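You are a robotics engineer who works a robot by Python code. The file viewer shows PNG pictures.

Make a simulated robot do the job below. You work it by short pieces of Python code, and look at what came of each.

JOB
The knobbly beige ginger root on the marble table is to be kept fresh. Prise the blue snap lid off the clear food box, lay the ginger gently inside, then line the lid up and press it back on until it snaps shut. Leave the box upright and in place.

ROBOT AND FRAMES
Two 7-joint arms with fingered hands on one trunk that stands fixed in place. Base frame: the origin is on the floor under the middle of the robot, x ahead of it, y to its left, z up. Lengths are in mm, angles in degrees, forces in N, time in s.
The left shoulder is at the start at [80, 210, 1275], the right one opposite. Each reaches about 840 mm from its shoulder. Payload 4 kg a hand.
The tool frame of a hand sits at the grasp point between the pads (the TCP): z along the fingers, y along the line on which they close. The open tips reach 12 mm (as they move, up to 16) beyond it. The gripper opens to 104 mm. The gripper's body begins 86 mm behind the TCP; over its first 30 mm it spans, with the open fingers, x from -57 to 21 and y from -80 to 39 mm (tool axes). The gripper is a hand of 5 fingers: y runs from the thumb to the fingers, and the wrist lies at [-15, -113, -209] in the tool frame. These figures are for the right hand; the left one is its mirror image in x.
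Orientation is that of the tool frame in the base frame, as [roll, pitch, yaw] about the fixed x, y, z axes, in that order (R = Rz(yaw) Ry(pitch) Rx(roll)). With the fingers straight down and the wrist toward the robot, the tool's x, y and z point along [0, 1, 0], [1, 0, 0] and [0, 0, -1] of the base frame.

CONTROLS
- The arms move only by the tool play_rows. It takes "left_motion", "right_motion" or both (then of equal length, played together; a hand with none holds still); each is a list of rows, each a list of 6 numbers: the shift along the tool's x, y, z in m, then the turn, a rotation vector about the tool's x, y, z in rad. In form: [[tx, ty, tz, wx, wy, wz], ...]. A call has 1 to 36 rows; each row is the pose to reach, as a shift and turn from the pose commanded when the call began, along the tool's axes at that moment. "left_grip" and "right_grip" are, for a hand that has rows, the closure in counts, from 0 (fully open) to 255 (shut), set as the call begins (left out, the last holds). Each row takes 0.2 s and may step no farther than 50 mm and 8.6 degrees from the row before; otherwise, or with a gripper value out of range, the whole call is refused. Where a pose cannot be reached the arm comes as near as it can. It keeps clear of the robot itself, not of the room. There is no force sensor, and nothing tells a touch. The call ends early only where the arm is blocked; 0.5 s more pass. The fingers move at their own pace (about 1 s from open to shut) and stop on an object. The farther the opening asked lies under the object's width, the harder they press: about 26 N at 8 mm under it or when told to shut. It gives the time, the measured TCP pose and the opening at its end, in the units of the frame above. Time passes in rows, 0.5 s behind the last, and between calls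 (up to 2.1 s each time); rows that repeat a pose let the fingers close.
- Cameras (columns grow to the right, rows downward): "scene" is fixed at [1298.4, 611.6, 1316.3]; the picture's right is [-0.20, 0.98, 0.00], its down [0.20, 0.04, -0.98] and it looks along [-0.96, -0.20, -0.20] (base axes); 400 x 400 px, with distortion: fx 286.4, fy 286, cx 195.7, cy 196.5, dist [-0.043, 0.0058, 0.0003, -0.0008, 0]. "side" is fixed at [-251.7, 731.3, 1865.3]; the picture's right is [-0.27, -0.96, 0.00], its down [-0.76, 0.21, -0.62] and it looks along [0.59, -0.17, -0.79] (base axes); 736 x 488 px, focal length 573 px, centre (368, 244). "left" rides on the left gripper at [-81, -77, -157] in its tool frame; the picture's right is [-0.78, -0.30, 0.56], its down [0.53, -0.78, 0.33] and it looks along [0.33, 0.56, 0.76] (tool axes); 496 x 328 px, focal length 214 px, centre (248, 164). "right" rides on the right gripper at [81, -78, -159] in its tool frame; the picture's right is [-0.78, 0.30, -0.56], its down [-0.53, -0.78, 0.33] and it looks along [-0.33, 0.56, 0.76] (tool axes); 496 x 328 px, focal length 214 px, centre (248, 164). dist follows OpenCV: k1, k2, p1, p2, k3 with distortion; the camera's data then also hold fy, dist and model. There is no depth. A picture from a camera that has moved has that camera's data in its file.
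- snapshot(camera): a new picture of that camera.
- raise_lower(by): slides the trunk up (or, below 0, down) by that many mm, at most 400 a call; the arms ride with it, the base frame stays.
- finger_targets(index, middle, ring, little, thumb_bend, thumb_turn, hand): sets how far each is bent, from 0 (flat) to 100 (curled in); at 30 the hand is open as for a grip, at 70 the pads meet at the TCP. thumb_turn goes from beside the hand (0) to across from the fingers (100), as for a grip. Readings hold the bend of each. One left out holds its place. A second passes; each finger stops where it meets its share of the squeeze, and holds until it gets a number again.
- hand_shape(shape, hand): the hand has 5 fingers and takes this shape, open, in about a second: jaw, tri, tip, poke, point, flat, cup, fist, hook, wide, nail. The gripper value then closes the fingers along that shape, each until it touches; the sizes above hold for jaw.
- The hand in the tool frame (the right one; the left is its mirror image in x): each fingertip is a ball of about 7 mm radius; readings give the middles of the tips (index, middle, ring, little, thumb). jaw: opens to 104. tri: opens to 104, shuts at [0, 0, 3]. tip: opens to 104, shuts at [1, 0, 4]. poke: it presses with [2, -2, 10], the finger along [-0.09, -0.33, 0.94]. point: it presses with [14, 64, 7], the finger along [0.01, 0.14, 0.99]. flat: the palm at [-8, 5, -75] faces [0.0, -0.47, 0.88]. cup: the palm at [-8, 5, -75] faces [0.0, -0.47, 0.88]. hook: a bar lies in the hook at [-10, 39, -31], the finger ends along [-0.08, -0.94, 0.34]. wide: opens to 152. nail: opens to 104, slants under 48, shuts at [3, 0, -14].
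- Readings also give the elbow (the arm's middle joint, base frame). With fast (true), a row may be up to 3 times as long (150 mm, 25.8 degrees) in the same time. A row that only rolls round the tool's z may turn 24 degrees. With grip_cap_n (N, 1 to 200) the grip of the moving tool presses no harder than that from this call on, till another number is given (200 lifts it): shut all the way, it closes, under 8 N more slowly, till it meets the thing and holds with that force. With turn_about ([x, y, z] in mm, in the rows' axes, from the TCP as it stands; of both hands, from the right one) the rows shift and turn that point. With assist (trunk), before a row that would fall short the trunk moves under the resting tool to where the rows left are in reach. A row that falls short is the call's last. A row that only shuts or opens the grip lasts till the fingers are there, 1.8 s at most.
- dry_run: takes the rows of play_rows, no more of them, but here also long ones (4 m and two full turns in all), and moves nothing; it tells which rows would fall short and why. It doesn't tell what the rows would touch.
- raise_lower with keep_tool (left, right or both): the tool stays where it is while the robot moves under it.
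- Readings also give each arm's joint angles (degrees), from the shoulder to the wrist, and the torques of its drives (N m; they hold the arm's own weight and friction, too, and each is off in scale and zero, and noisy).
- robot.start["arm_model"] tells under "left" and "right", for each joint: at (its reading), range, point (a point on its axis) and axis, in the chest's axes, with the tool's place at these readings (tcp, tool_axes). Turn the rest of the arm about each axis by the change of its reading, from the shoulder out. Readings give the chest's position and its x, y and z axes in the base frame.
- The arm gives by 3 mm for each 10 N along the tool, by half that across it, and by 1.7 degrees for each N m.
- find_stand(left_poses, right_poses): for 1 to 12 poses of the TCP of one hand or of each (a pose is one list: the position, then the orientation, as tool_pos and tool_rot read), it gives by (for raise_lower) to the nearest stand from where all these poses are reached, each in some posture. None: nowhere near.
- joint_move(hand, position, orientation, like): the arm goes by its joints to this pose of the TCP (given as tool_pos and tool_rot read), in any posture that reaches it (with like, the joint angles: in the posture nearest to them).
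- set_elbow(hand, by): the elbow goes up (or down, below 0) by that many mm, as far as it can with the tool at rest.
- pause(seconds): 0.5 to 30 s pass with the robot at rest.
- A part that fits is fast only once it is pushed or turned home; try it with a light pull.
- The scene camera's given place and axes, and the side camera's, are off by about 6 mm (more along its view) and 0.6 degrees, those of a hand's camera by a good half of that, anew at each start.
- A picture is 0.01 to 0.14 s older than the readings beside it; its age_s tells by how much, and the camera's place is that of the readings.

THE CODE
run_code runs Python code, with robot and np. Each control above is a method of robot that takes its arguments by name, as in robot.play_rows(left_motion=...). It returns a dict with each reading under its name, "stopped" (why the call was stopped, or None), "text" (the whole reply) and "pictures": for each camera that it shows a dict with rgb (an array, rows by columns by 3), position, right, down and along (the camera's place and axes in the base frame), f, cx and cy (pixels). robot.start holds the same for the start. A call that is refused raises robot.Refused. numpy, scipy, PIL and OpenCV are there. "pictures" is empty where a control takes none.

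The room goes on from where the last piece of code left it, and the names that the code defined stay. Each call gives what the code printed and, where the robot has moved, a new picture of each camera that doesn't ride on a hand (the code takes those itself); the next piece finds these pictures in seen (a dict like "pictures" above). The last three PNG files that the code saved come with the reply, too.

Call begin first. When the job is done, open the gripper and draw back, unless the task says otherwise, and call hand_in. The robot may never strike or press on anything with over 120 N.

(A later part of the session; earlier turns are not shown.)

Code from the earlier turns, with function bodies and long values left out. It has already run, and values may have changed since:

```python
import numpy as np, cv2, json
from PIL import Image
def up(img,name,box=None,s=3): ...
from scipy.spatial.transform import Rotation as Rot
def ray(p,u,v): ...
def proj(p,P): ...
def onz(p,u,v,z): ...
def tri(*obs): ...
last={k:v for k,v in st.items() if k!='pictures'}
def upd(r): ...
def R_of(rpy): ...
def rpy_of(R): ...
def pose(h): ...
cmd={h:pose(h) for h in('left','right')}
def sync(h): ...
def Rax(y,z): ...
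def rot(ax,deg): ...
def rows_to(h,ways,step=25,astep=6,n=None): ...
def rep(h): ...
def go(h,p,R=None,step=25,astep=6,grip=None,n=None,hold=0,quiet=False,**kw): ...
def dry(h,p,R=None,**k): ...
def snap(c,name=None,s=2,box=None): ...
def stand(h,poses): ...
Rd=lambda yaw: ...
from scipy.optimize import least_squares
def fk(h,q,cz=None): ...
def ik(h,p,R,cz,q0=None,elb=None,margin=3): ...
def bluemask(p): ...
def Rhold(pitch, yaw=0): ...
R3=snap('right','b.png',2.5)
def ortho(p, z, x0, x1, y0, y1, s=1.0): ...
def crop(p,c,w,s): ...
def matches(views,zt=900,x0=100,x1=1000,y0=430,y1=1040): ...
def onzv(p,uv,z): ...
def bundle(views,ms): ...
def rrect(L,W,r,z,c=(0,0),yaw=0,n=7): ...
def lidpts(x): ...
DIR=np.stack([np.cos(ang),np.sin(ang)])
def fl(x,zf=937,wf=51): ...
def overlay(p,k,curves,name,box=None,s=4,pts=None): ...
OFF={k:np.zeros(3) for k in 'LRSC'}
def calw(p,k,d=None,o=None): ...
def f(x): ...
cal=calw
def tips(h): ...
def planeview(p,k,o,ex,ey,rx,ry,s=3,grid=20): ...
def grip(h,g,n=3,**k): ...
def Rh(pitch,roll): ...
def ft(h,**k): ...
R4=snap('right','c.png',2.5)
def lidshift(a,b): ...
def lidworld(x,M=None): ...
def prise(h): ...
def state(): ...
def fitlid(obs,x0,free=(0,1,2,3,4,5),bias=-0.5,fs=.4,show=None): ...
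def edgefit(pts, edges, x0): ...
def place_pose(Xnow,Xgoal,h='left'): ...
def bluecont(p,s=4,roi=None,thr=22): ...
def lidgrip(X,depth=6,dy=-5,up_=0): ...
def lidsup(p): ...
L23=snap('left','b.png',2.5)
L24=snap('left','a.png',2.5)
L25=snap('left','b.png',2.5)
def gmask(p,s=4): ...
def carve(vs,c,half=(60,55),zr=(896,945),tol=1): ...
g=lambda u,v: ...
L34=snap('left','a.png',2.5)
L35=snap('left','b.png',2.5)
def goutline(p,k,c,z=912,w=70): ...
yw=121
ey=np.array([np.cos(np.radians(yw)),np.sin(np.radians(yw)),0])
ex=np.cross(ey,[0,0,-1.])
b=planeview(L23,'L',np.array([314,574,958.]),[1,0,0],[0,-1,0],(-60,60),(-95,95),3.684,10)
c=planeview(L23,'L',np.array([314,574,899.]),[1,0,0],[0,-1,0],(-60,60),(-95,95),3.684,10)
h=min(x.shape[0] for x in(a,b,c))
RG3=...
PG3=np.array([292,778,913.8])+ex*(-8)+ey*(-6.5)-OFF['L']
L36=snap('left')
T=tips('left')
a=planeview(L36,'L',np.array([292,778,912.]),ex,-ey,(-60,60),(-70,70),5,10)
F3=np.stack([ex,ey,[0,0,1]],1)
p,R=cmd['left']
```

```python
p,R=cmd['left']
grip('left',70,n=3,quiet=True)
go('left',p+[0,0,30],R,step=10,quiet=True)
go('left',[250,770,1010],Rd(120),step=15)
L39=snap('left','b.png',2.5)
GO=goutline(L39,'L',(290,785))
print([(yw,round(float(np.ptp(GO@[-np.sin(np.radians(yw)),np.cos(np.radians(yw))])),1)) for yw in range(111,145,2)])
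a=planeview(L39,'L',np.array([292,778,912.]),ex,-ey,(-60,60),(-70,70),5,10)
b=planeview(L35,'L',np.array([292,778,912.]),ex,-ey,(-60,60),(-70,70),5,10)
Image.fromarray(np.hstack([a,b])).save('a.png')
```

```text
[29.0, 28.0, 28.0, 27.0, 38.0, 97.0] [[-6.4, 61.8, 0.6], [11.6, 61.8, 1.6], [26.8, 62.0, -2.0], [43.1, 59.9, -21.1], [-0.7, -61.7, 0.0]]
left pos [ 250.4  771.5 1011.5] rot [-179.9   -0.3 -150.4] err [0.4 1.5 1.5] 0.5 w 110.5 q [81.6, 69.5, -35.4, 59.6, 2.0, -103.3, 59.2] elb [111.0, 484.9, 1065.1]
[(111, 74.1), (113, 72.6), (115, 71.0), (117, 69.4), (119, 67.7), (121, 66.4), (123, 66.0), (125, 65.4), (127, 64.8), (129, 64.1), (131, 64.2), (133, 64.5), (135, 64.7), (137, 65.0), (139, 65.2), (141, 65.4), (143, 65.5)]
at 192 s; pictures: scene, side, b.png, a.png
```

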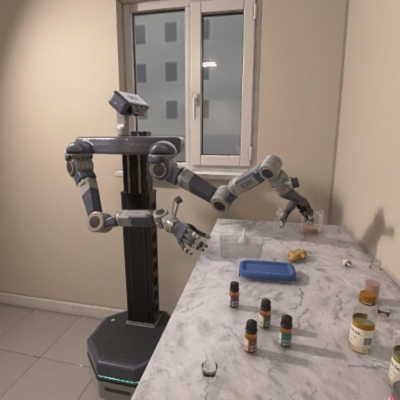

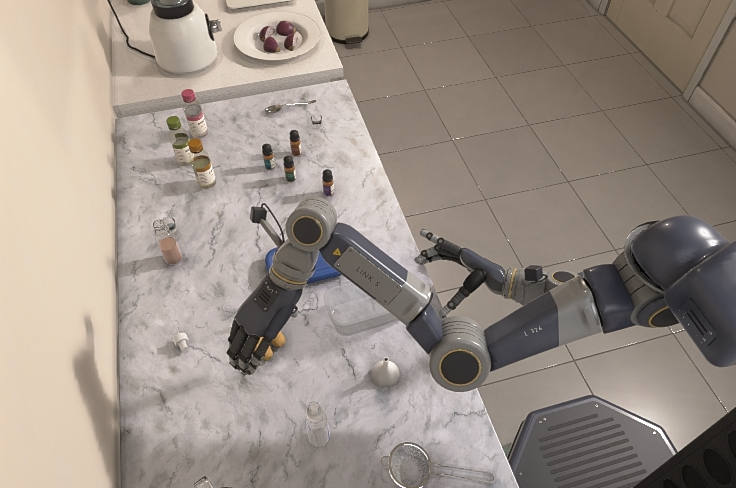

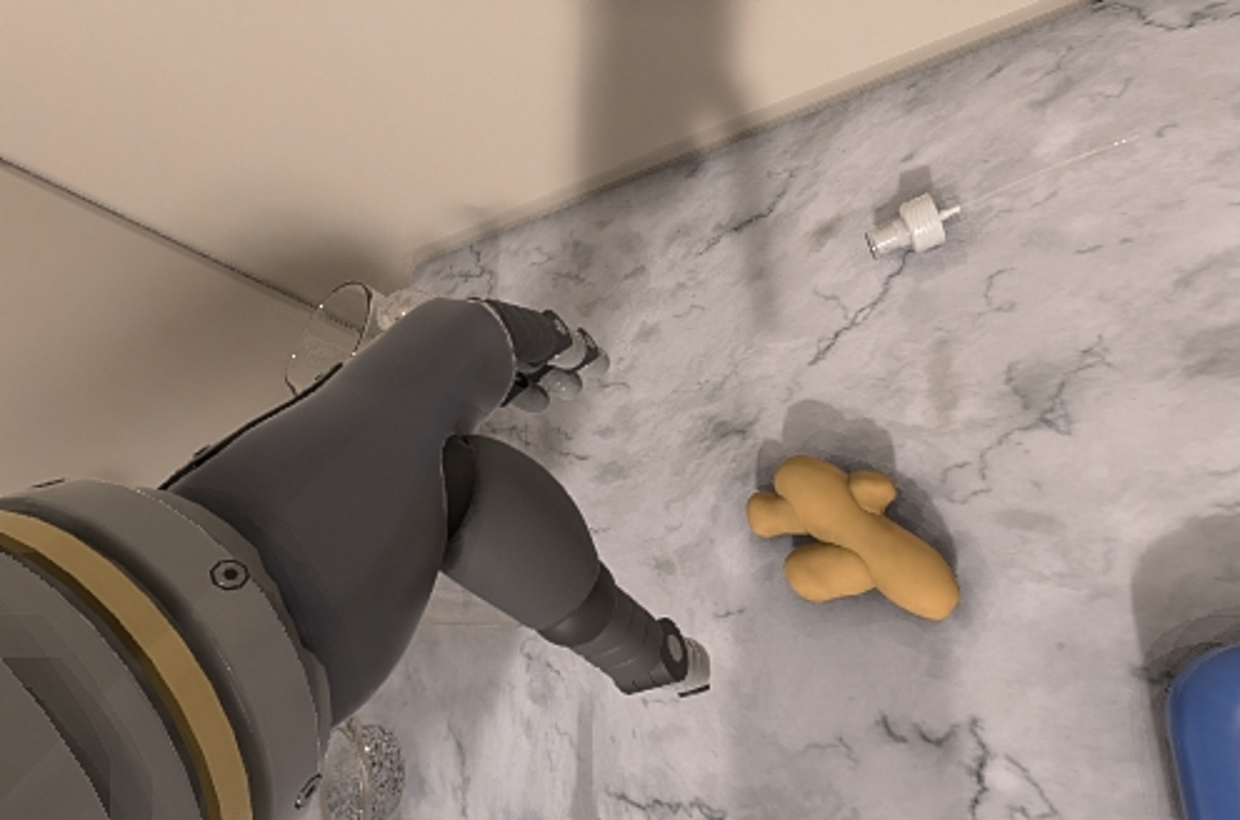

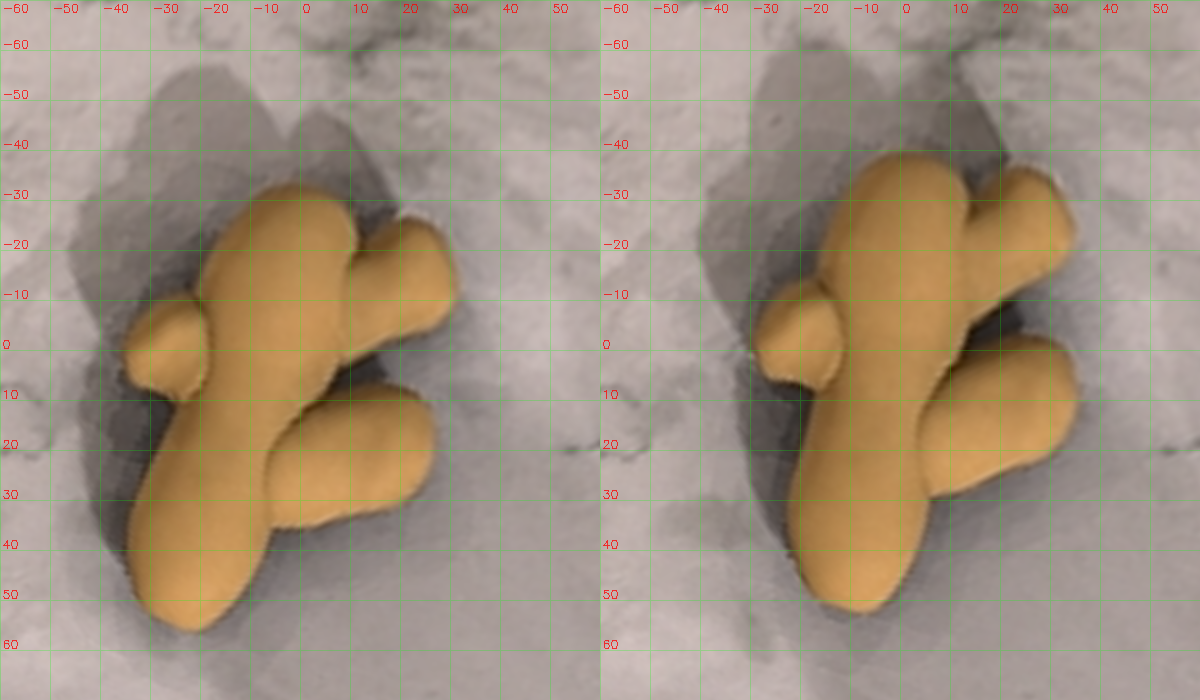

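```python
from scipy.spatial import cKDTree
GREF=(goutline(L35,'L',(290,785))-[292,778])@np.stack([ex[:2],ey[:2]],1)   # ginger outline in its own (mirrored) frame
def gframe(x):
    e2=np.array([np.cos(np.radians(x[2])),np.sin(np.radians(x[2])),0]);return np.array([x[0],x[1],0]),np.cross(e2,[0,0,-1.]),e2
def gfit(GO,x0):
    t=cKDTree(GREF)
    def f(x):
        o,e1,e2=gframe(x);return t.query((GO[::4]-o[:2])@np.stack([e1[:2],e2[:2]],1))[0]
    s=least_squares(f,x0,loss='soft_l1',diff_step=None,x_scale=1,jac=lambda x:np.array([(f(x+d)-f(x-d))/.6 for d in np.eye(3)*.3]).T);print('ginger',s.x,np.median(s.fun).round(2));return s.x
GX=gfit(GO,np.array([300,778,130.]));go_,g1,g2=gframe(GX);FG=np.stack([g1,g2,[0,0,1]],1)
def Rtilt(yaw,t):
    R=Rd(yaw)@rot([0,1,0],t)
    return R if (R@[0,0,-1])@Rd(yaw)[:,0]<0 else Rd(yaw)@rot([0,1,0],-t)
RG4=Rtilt(GX[2]-7,20)
print('tool y in ginger frame',np.round(RG4[:,1]@FG,2).tolist())
PG4=go_+g1*11.7+g2*5.5+[0,0,914.3]-OFF['L']
r=upd(robot.hand_shape(shape='jaw',hand='left'));grip('left',45,n=3,quiet=True)
ft('left',little=0);ft('left',little=0)
go('left',PG4+[0,0,50],RG4,step=15)
go('left',PG4+[0,0,24],RG4,step=9)
print((tips('left')-go_)@FG)
L40=snap('left');T=tips('left');T[:,2]-=24
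overlay(L40,'L',[],'a.png',(130,80,430,328),4,T)
a=planeview(L40,'L',go_+[0,0,912],g1,-g2,(-60,60),(-70,70),5,10);Image.fromarray(a).save('b.png')
```

```text
ginger [300.8 776.5 130.5] 0.19
tool y in ginger frame [-0.12, 0.99, 0.0]
[37.0, 37.0, 37.0, 38.0, 39.0, 98.0] [[-5.8, 50.9, 4.1], [10.9, 49.7, 3.7], [26.3, 50.0, 0.1], [42.9, 50.6, -16.1], [-1.3, -49.8, 2.5]]
[37.0, 37.0, 37.0, 26.0, 39.0, 98.0] [[-5.8, 50.9, 4.1], [10.9, 49.7, 3.7], [26.3, 50.0, 0.1], [46.5, 59.6, -21.3], [-1.3, -49.8, 2.5]] 85.5 None
[37.0, 37.0, 37.0, 19.0, 39.0, 98.0] [[-5.8, 50.9, 4.1], [10.9, 49.7, 3.7], [26.3, 50.0, 0.1], [48.7, 64.2, -24.5], [-1.3, -49.8, 2.5]] 85.5 None
left pos [290.  774.6 962.9] rot [-179.9  -20.  -147. ] err [1.9 0.2 0.3] 0.5 w 85.5 q [62.0, 82.7, -40.0, 14.4, -1.7, -95.8, 59.9] elb [206.0, 477.1, 1132.9]
left pos [290.2 774.2 937.3] rot [-179.9  -20.  -147. ] err [ 2.1 -0.2  0.7] 0.5 w 85.5 q [61.6, 80.8, -39.9, 13.0, -2.0, -93.3, 61.5] elb [206.8, 474.1, 1120.7]
[[ -0.4  54.  933.1]
 [ 15.2  54.8 939.2]
 [ 28.3  56.8 947.9]
 [ 39.3  79.5 985. ]
 [ 17.  -45.5 936.2]]
at 200 s; pictures: scene, side, a.png, b.png
```

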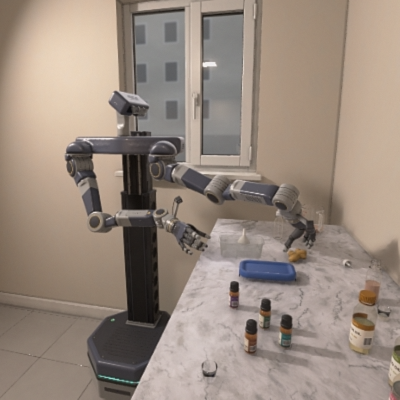

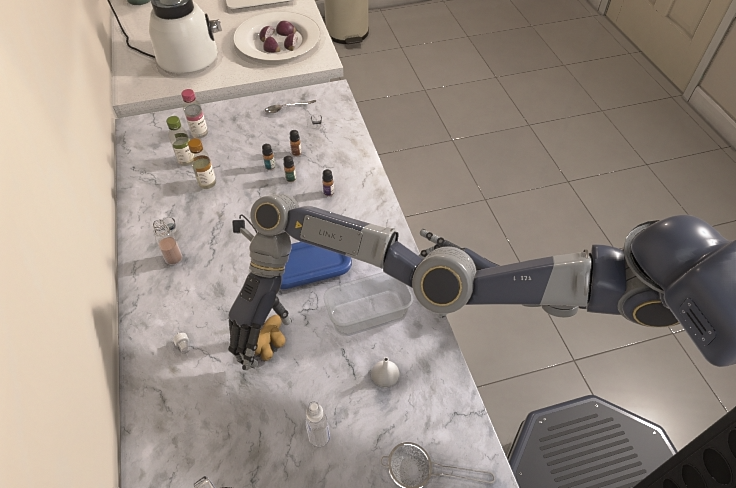

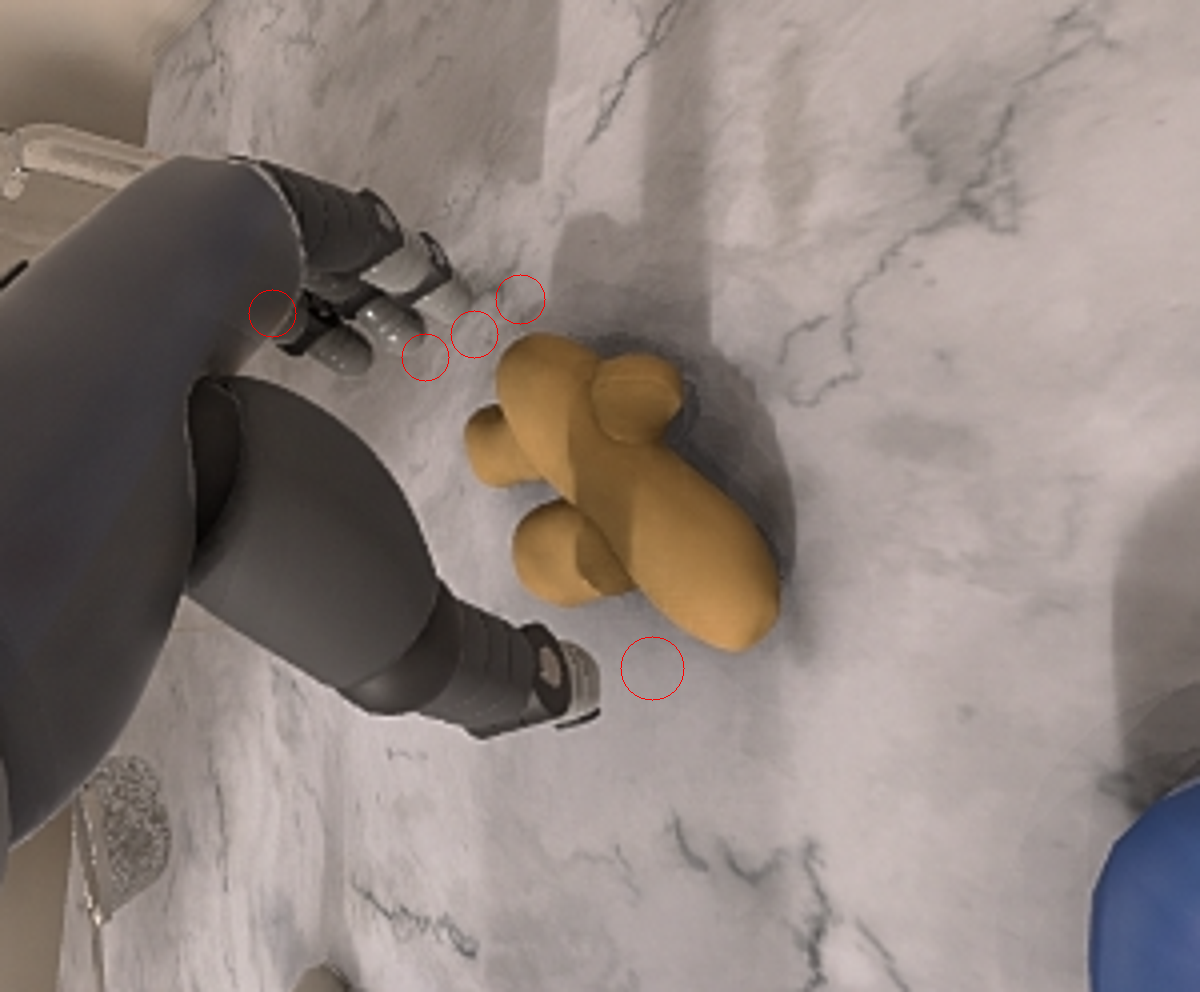

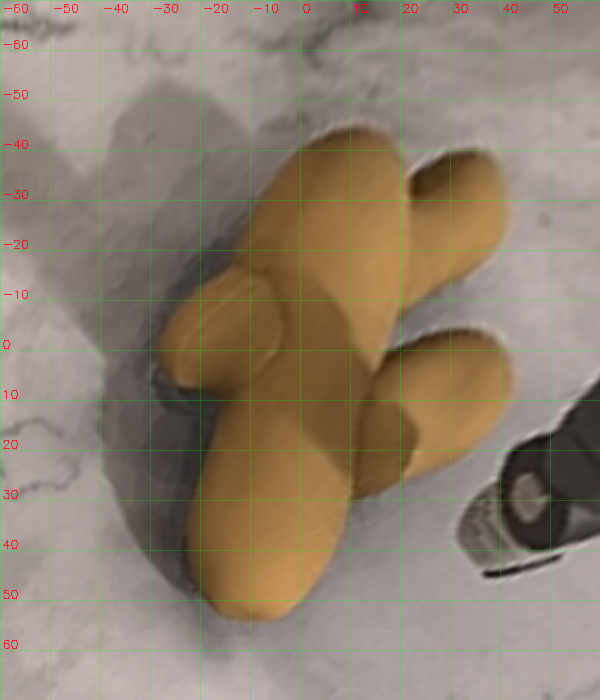

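```python
go('left',PG4+[-1,0,0.5],RG4,step=6,grip_cap_n=12);print((tips('left')-go_)@FG)
ft('left',index=62,middle=62,ring=41,thumb_bend=62)
r=upd(robot.pause(seconds=1));print(last['left_bend'],(tips('left')-go_)@FG)
L41=snap('left','a.png',2.5)
R41=snap('right','c.png',5,(60,140,240,280))
```

```text
left pos [288.3 773.8 914.2] rot [ 180.   -20.  -146.9] err [ 1.2 -0.6  1.1] 0.4 w 85.6 q [61.0, 79.3, -39.8, 11.1, -2.3, -90.5, 63.0] elb [210.1, 471.2, 1114.0]
[[  1.4  54.9 910.1]
 [ 17.   55.7 916.2]
 [ 30.1  57.7 924.8]
 [ 40.5  86.  969.1]
 [ 18.7 -44.6 913. ]]
[40.0, 42.0, 41.0, 0.0, 55.0, 98.0] [[-5.8, 45.8, 4.9], [11.4, 42.9, 5.2], [27.5, 45.4, -0.3], [52.4, 75.8, -36.3], [-4.2, -25.8, 4.2]] 57.0 None
[40.0, 42.0, 41.0, 0.0, 54.0, 98.0] [[  1.4  50.1 910.1]
 [ 17.9  49.3 915.7]
 [ 30.6  53.6 926.4]
 [ 37.6  85.2 968.7]
 [ 12.  -20.8 911.4]]
at 204 s; pictures: scene, side, a.png, c.png
```

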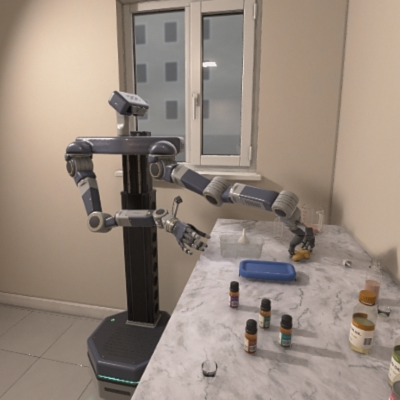

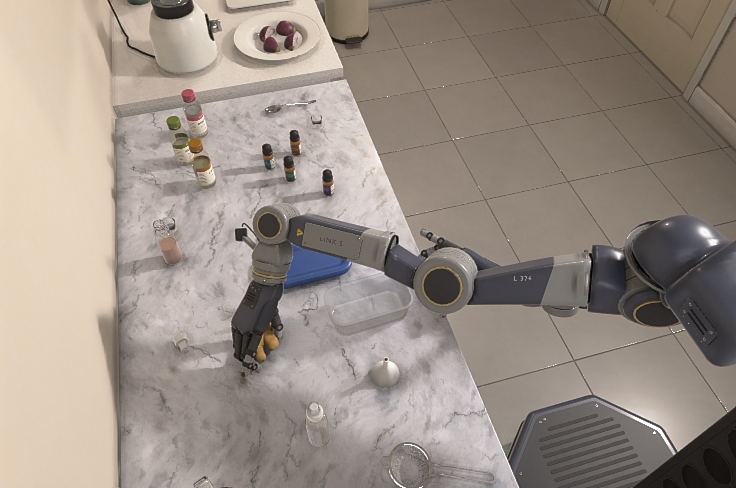

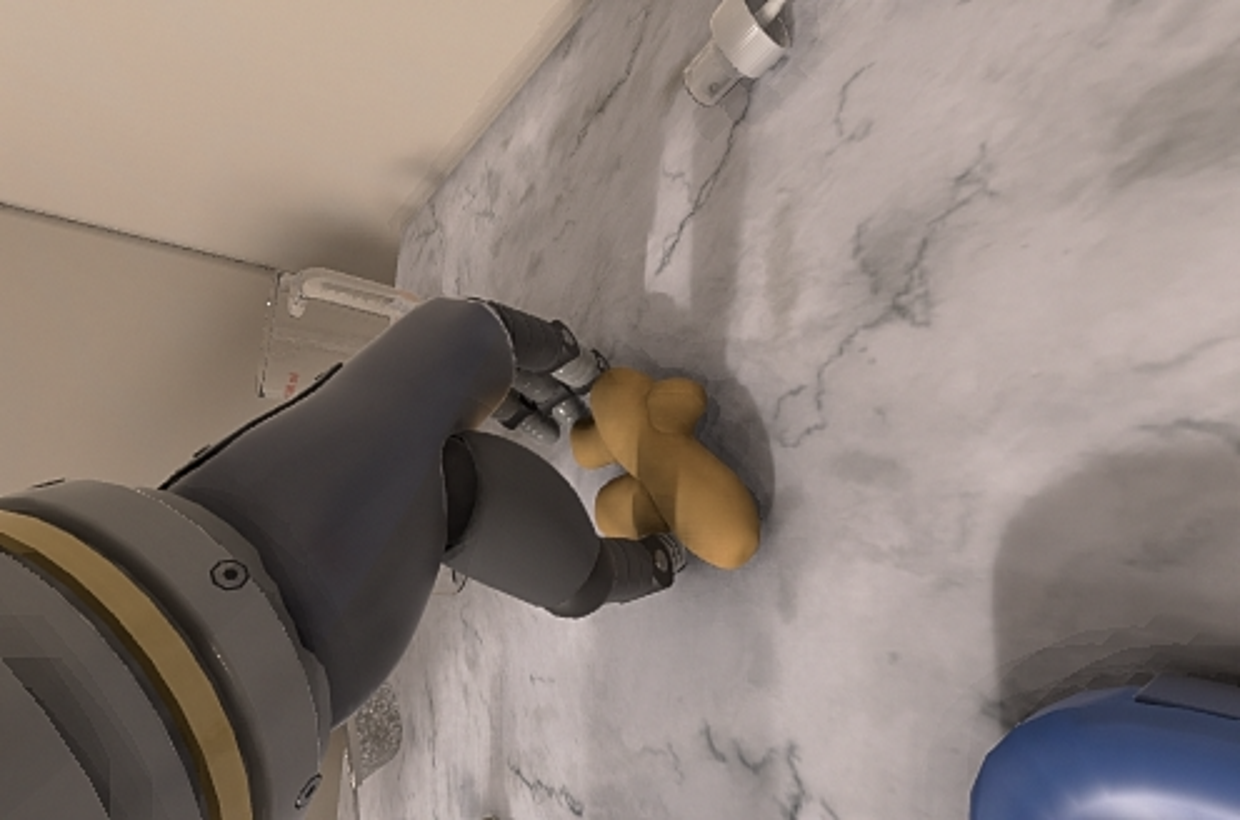

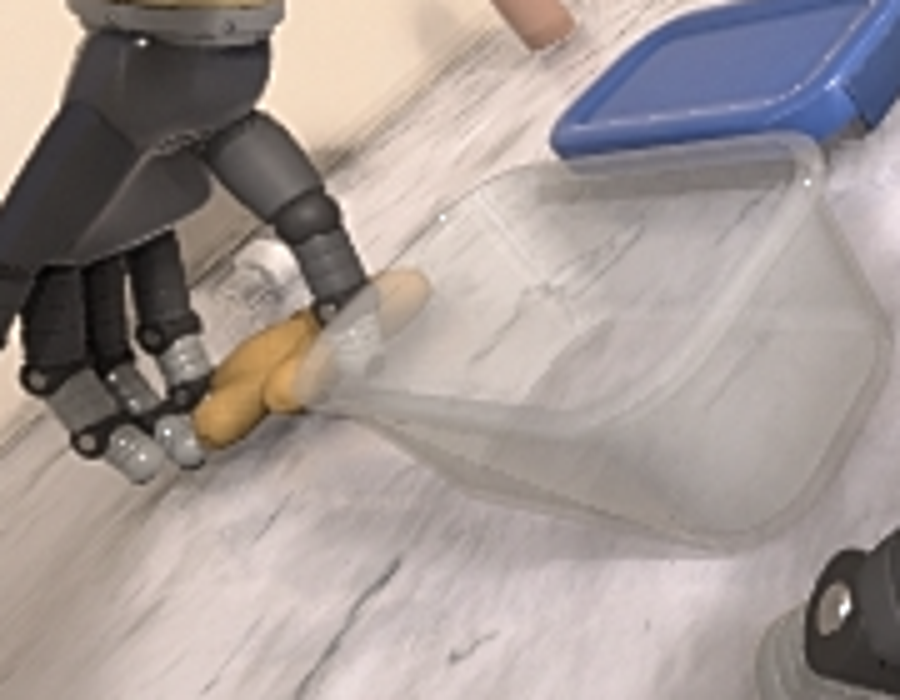

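```python
p,R=cmd['left'];go('left',p+[0,0,20],R,step=4);print(last['left_fingertips'])
L42=snap('left','a.png',2.5)
r=upd(robot.pause(seconds=2));print(last['left_fingertips'])
L43=snap('left','b.png',2.5);R43=snap('right','c.png',5,(60,140,240,280))
```

```text
left pos [288.7 773.4 932.3] rot [-179.9  -20.1 -147.1] err [ 1.6 -1.  -0.8] 0.6 w 56.5 q [61.8, 80.3, -39.6, 13.3, -2.4, -93.0, 61.6] elb [208.5, 474.5, 1118.3]
[[-7.2, 45.8, 5.5], [11.4, 42.9, 5.2], [27.5, 45.4, -0.3], [52.4, 75.8, -36.3], [-5.8, -25.7, 4.5]]
[[-7.2, 45.8, 5.5], [11.4, 42.9, 5.2], [27.5, 45.4, -0.3], [52.4, 75.8, -36.3], [-5.8, -25.7, 4.5]]
at 207 s; pictures: scene, side, a.png, b.png, c.png
```

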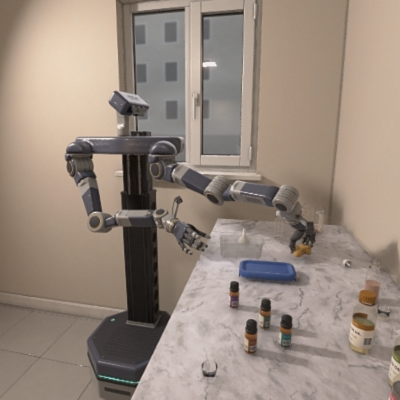

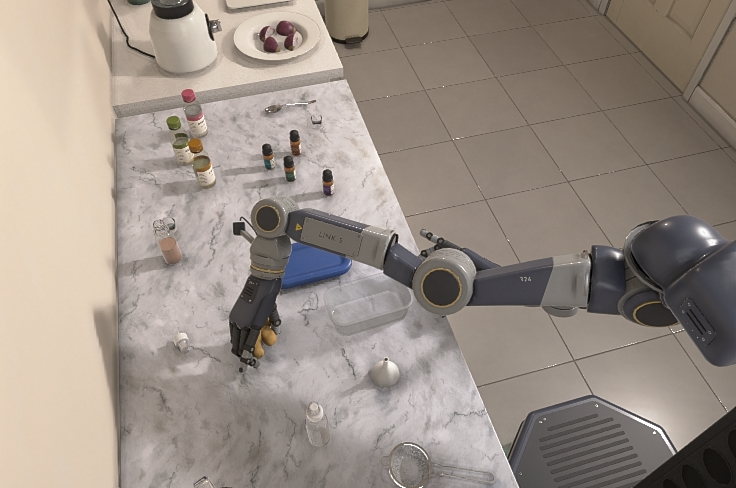

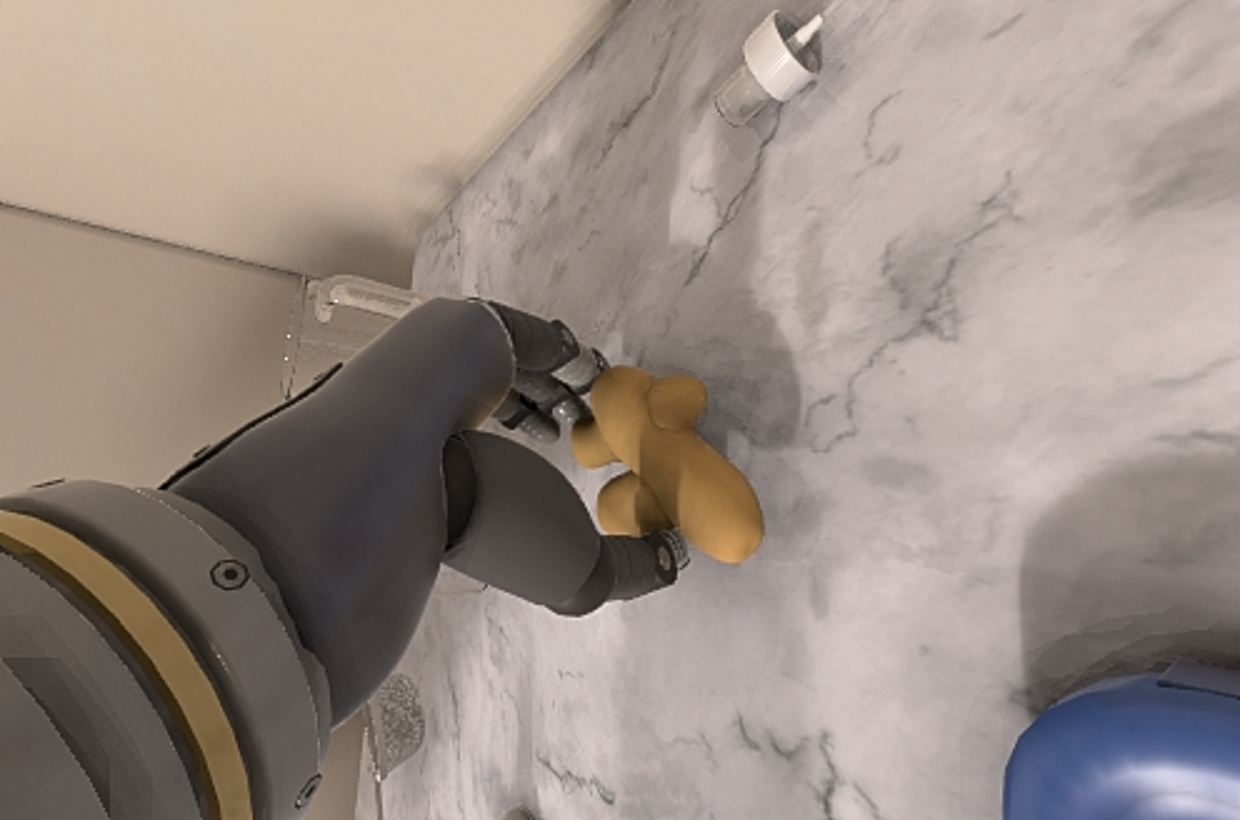

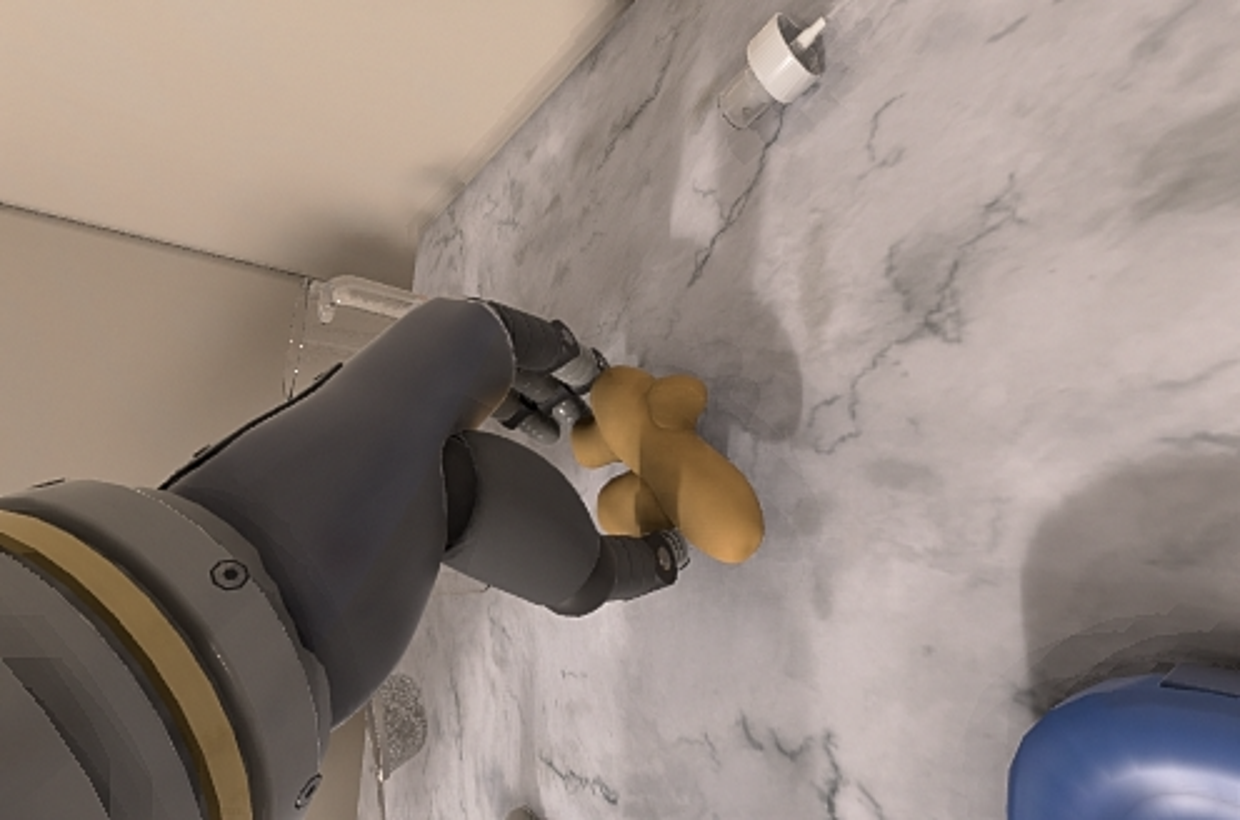

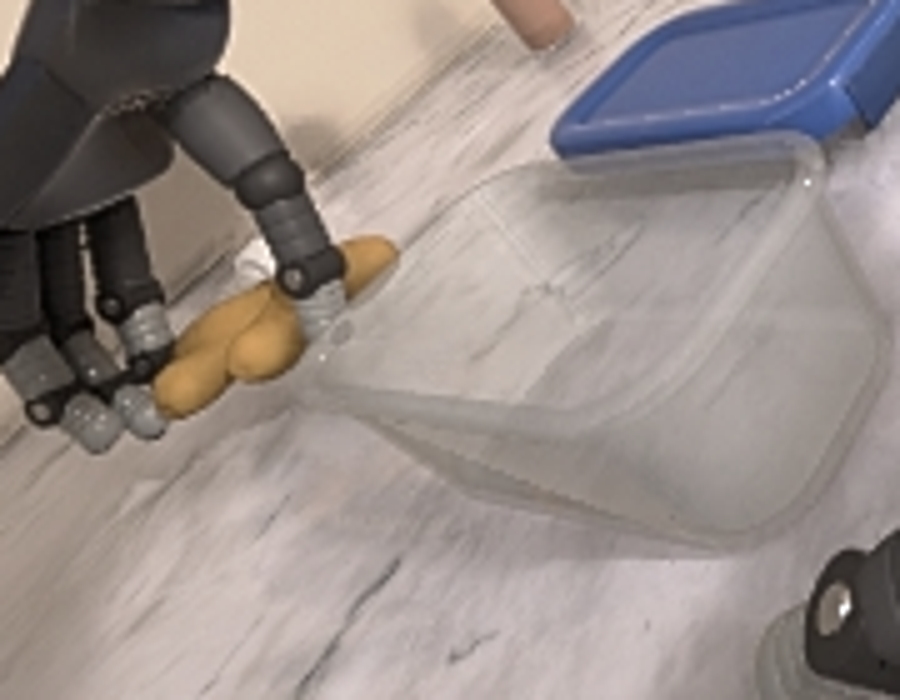

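```python
# ellipsoid model fitted to silhouettes of the ginger at rest
from scipy.spatial import ConvexHull
sph=np.array([[np.cos(a)*np.cos(b),np.sin(a)*np.cos(b),np.sin(b)] for a in np.linspace(0,2*np.pi,24,endpoint=False) for b in np.linspace(-1.4,1.4,11)])
E0=np.array([[-8.5,-34,910,13.5,18,12],[0,22,912,14,17,13.5],[23,-10,910,12,12,11],[25,25,911,10,11,10],[-20,2,913,9,9,8]],float)
def gpts(E): return np.vstack([e[:3]+sph*e[3:] for e in E])
def gworld(P,x):
    o,e1,e2=gframe(x[:3]);W=(P-[0,0,911])@np.stack([e1,e2,[0,0,1]],1).T
    if len(x)>3: W=W@Rot.from_rotvec(np.radians(x[4])*e1+np.radians(x[5])*e2).as_matrix().T+[0,0,x[3]]
    return W+o+[0,0,911]
def gsup(p,k,x):
    m=gmask(p).astype(np.uint8);c=(proj(cal(p,k),gworld(np.array([[0,-5,911.]]),x))[0]+.5)*4
    m=cv2.morphologyEx(m,cv2.MORPH_OPEN,np.ones((5,5),np.uint8));n,l,stt,cc=cv2.connectedComponentsWithStats(m)
    keep=[i for i in range(1,n) if stt[i,4]>300 and np.linalg.norm(cc[i]-c)<170]
    v,u=np.nonzero(np.isin(l,keep));return (((np.stack([u,v],1)+.5)/4-.5)@DIR).max(0)
GX0=gfit(goutline(L25,'L',(175,915)),np.array([172,921,180.]));GX1=np.array([292,778,121.])
obs=[(L24,'L',GX0),(L25,'L',GX0),(R3,'R',GX0),(R4,'R',GX0),(L34,'L',GX1),(L35,'L',GX1),(L39,'L',GX),(L40,'L',GX)]
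SS=[(cal(p,k),gsup(p,k,x),x) for p,k,x in obs]
def f(e):
    P=gpts(e[:30].reshape(5,6));r=[(e[:30]-E0.ravel())/4]
    for i,(q,s_,x) in enumerate(SS): r.append((proj(q,gworld(P,x))@DIR).max(0)-s_+e[30+2*i:32+2*i]@DIR)
    return np.concatenate(r+[e[30:]/.4])
s=least_squares(f,np.r_[E0.ravel(),np.zeros(16)],loss='soft_l1',f_scale=.5);EG=s.x[:30].reshape(5,6);print(EG,np.median(abs(s.fun)));GP=gpts(EG)
def ghand(obs,x0):
    SS=[(cal(p,k),gsup(p,k,x0)) for p,k in obs]
    f=lambda x:np.concatenate([(proj(q,gworld(GP,x))@DIR).max(0)-s_ for q,s_ in SS])
    s=least_squares(f,x0,loss='soft_l1',f_scale=.4);s=least_squares(f,s.x,loss='cauchy',f_scale=.5);print('ginger in hand',s.x,np.median(abs(s.fun)).round(2));return s.x
GH=ghand([(L43,'L'),(R43,'R')],np.r_[GX[:2]+8*g2[:2],GX[2],20,0,0])
GW=gworld(GP,GH);pL,RL=pose('left');GT=(GW-pL-OFF['L'])@RL   # ginger points in the tool frame
o,e1,e2=gframe(GH[:3]);print('lowest z',GW[:,2].min(),'tips in ginger frame',(tips('left')-o)@np.stack([e1,e2,[0,0,1]],1))
def hullcurve(p,k,W):
    uv=proj(cal(p,k),W);return W[ConvexHull(uv).vertices]
n=len(sph)
Image.fromarray(np.hstack([overlay(L43,'L',[hullcurve(L43,'L',GW[i*n:i*n+n]) for i in range(5)],None,(215,130,325,240),6),overlay(R43,'R',[hullcurve(R43,'R',GW[i*n:i*n+n]) for i in range(5)],None,(60,150,170,260),6)])).save('a.png')
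```

```text
ginger [169.7 921.7 182.2] 0.89
[[ -8.4 -35.8 911.1  13.2  17.2  11.1]
 [ -0.1  19.1 916.9  11.9  15.9  10.2]
 [ 24.7 -11.3 912.4  10.8  12.1  11.4]
 [ 24.5  22.3 913.6   9.7  10.7   9.9]
 [-20.1   0.  913.4   8.4   8.7   8.9]] 0.1530518018125095
ginger in hand [299.3 790.4 131.1  21.    0.4  -0.9] 0.7
lowest z 921.5302014697453 tips in ginger frame [[  8.4  37.8 926.2]
 [ 26.   37.4 932.9]
 [ 38.8  41.8 943.6]
 [ 45.3  73.5 985.9]
 [ 19.6 -32.9 927.8]]
at 207 s; pictures: a.png
```

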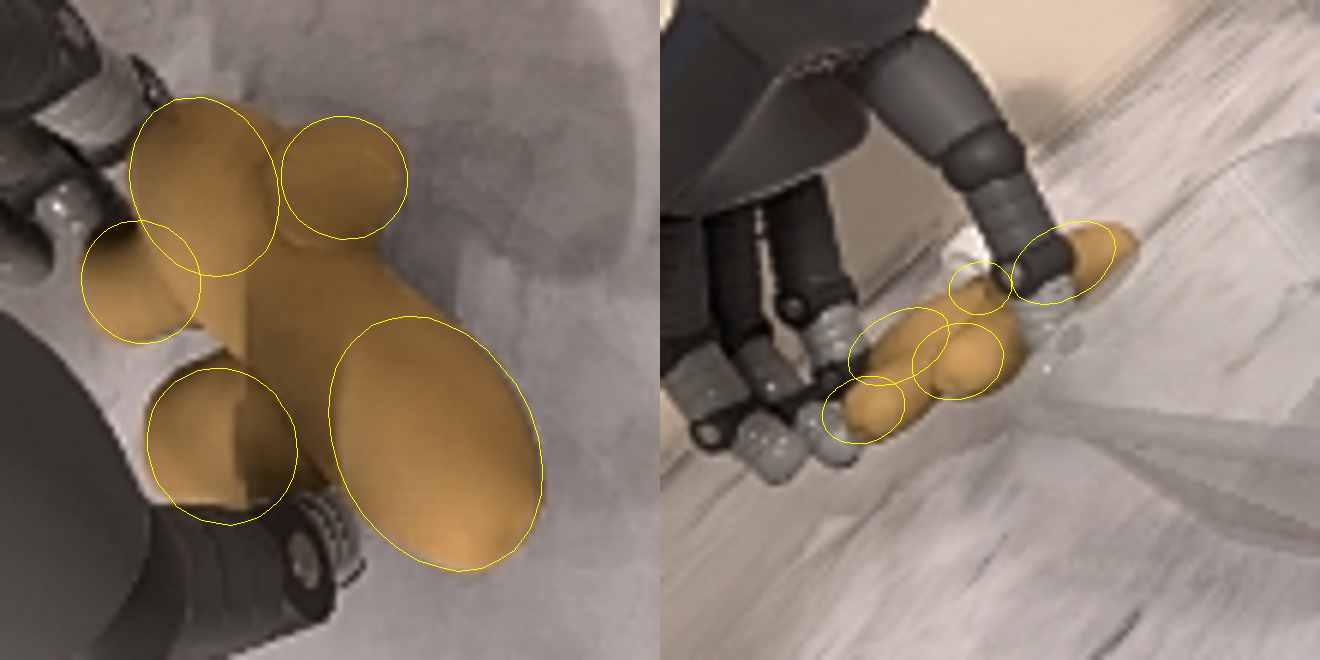

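```python
def ghand(obs,x0,free=range(6),w=None):
    SS=[(cal(p,k),gsup(p,k,x0)) for p,k in obs];free=list(free);w=w or [1]*len(SS)
    def full(y): x=np.array(x0,float);x[free]=y;return x
    f=lambda y:np.concatenate([wi*((proj(q,gworld(GP,full(y)))@DIR).max(0)-s_) for (q,s_),wi in zip(SS,w)])
    s=least_squares(f,np.array(x0)[free],loss='soft_l1',f_scale=.7);x=full(s.x);print('ginger',x,np.median(abs(s.fun.reshape(len(SS),-1)),1).round(2));return x
x00=np.r_[GX[:2]+8*g2[:2],GX[2],0,0,0]
ghand([(L40,'L')],np.r_[GX,0,0,0],free=(0,1,2))
ghand([(L41,'L')],x00,free=(0,1,2));ghand([(L41,'L')],x00);
x00[3]=18
ghand([(L43,'L')],x00,free=(0,1,2));ghand([(L43,'L')],x00,free=(0,1,2,4,5));ghand([(L43,'L')],x00)
GH=ghand([(L43,'L'),(R43,'R')],x00,w=[1,2])
GW=gworld(GP,GH);GT=(GW-pL-OFF['L'])@RL
o,e1,e2=gframe(GH[:3]);print('lowest z',GW[:,2].min(),'tips in ginger frame',(tips('left')-o)@np.stack([e1,e2,[0,0,1]],1))
Image.fromarray(np.hstack([overlay(L43,'L',[hullcurve(L43,'L',GW[i*n:i*n+n]) for i in range(5)],None,(215,130,325,240),6,tips('left')),overlay(R43,'R',[hullcurve(R43,'R',GW[i*n:i*n+n]) for i in range(5)],None,(60,150,170,260),6,tips('left'))])).save('a.png')
```

```text
ginger [300.7 776.2 129.9   0.    0.    0. ] [0.3]
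ginger [298.1 790.6 128.9   0.    0.    0. ] [0.4]
ginger [299.9 790.6 129.6   2.    0.5  -0.2] [0.3]
ginger [296.6 790.6 130.1  18.    0.    0. ] [0.5]
ginger [296.4 790.7 129.8  18.   -0.7   2.3] [0.4]
ginger [298.9 790.5 130.9  20.8   0.1  -0.9] [0.4]
ginger [300.7 789.8 131.9  20.   -0.6  -1.3] [1.4 2.1]
lowest z 920.0162358464817 tips in ginger frame [[  8.6  39.3 926.2]
 [ 26.2  39.1 932.9]
 [ 38.9  43.7 943.6]
 [ 45.   75.5 985.9]
 [ 20.7 -31.2 927.8]]
at 207 s; pictures: a.png
```

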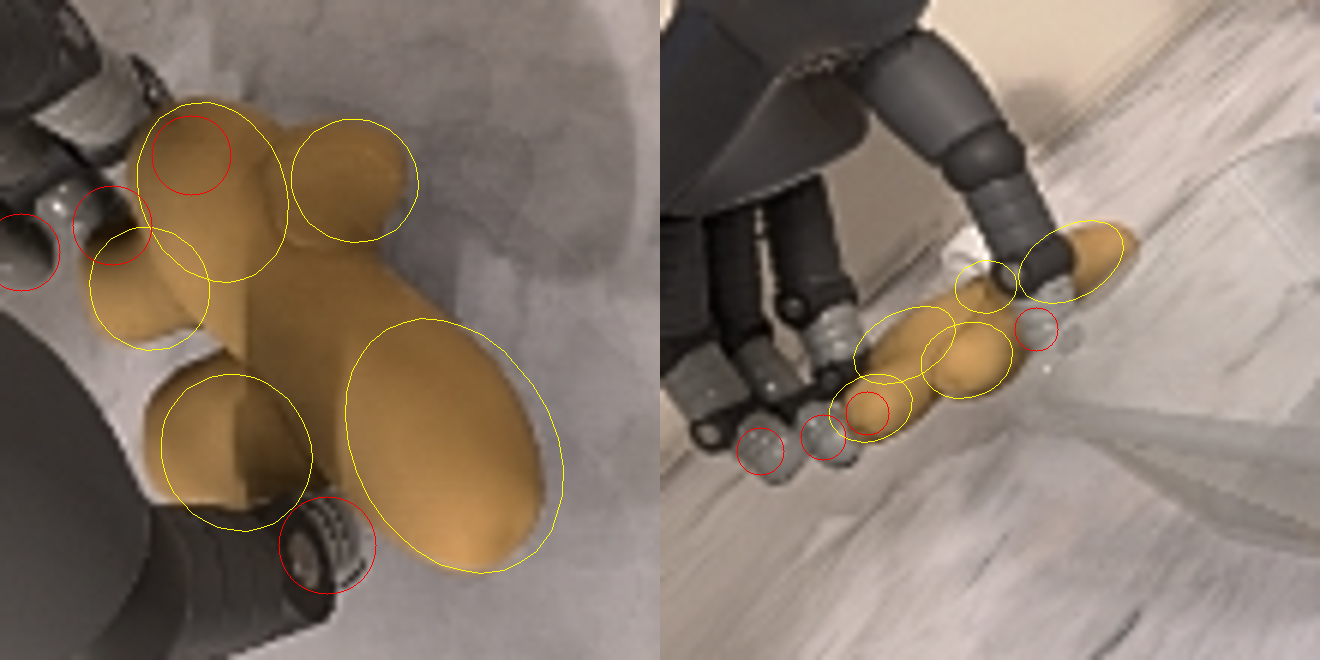

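```python
GH=np.array([298,790.5,130.3,19.5,0,0]);GW=gworld(GP,GH);GT=(GW-pL-OFF['L'])@RL
BOX=np.array([312.8,576,1.8]);RB=rot([0,0,1],BOX[2])
RI=rot([0,0,1],90+BOX[2]-10-GH[2])@cmd['left'][1]
Wb=GT@RI.T@RB;Tb=np.array(last['left_fingertips'])@RI.T@RB
print('ginger box-frame extents',Wb.min(0),Wb.max(0));print(Tb)
cx=(Wb[:,0].min()+Wb[:,0].max())/2;cy=(Wb[:,1].min()+Tb[:3,1].max()+12)/2
zrest=pL[2]-GH[3]+2.5
PI=np.r_[BOX[:2]-(RB@[cx,cy,0])[:2]-OFF['L'][:2],zrest];print(PI,'tips in box',Tb-[cx,cy,0]+[0,0,zrest+OFF['L'][2]])
p,R=cmd['left']
go('left',[p[0],p[1]-10,1000],R,step=14,quiet=True)
dry('left',[PI[0],PI[1],1000],RI)
go('left',[PI[0],PI[1],1000],RI,step=18,astep=4)
L44=snap('left','b.png',2.5);R44=snap('right','c.png',2.5)
def boxcurves(B=None):
    B=BOX if B is None else B
    return [rrect(162,89.7,23,958,B[:2],B[2]),rrect(152,80,18,958,B[:2],B[2]),rrect(140,70,16,899,B[:2],B[2])]
overlay(L44,'L',boxcurves(),'a.png',(180,80,460,328),4)
```

```text
ginger box-frame extents [-17.2 -48.8 -14.2] [48.  41.5 12.6]
[[ 17.9  42.4  -7.6]
 [  0.5  44.7  -1. ]
 [-11.5  50.9   9.7]
 [-13.3  83.2  52. ]
 [ -3.7 -25.7  -6.2]]
[297.5 569.7 915.2] tips in box [[  2.6  35.4 909.3]
 [-14.9  37.6 915.9]
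 [-26.9  43.9 926.6]
 [-28.7  76.2 969. ]
 [-19.1 -32.8 910.7]]
every row is in reach
left fingertips at the last pose, as now bent (base frame): [[315.0, 613.0, 993.0], [297.0, 614.0, 999.0], [286.0, 620.0, 1009.0], [282.0, 652.0, 1053.0], [295.0, 543.0, 994.0]]
left pos [298.8 570.3 999.8] rot [-179.9  -20.   165. ] err [ 1.3  0.6 -0.2] 0.1 w 55.8 q [92.6, 73.6, -72.6, 104.2, 32.7, -115.7, 56.8] elb [45.4, 494.7, 1093.8]
at 213 s; pictures: scene, side, b.png, c.png, a.png
```

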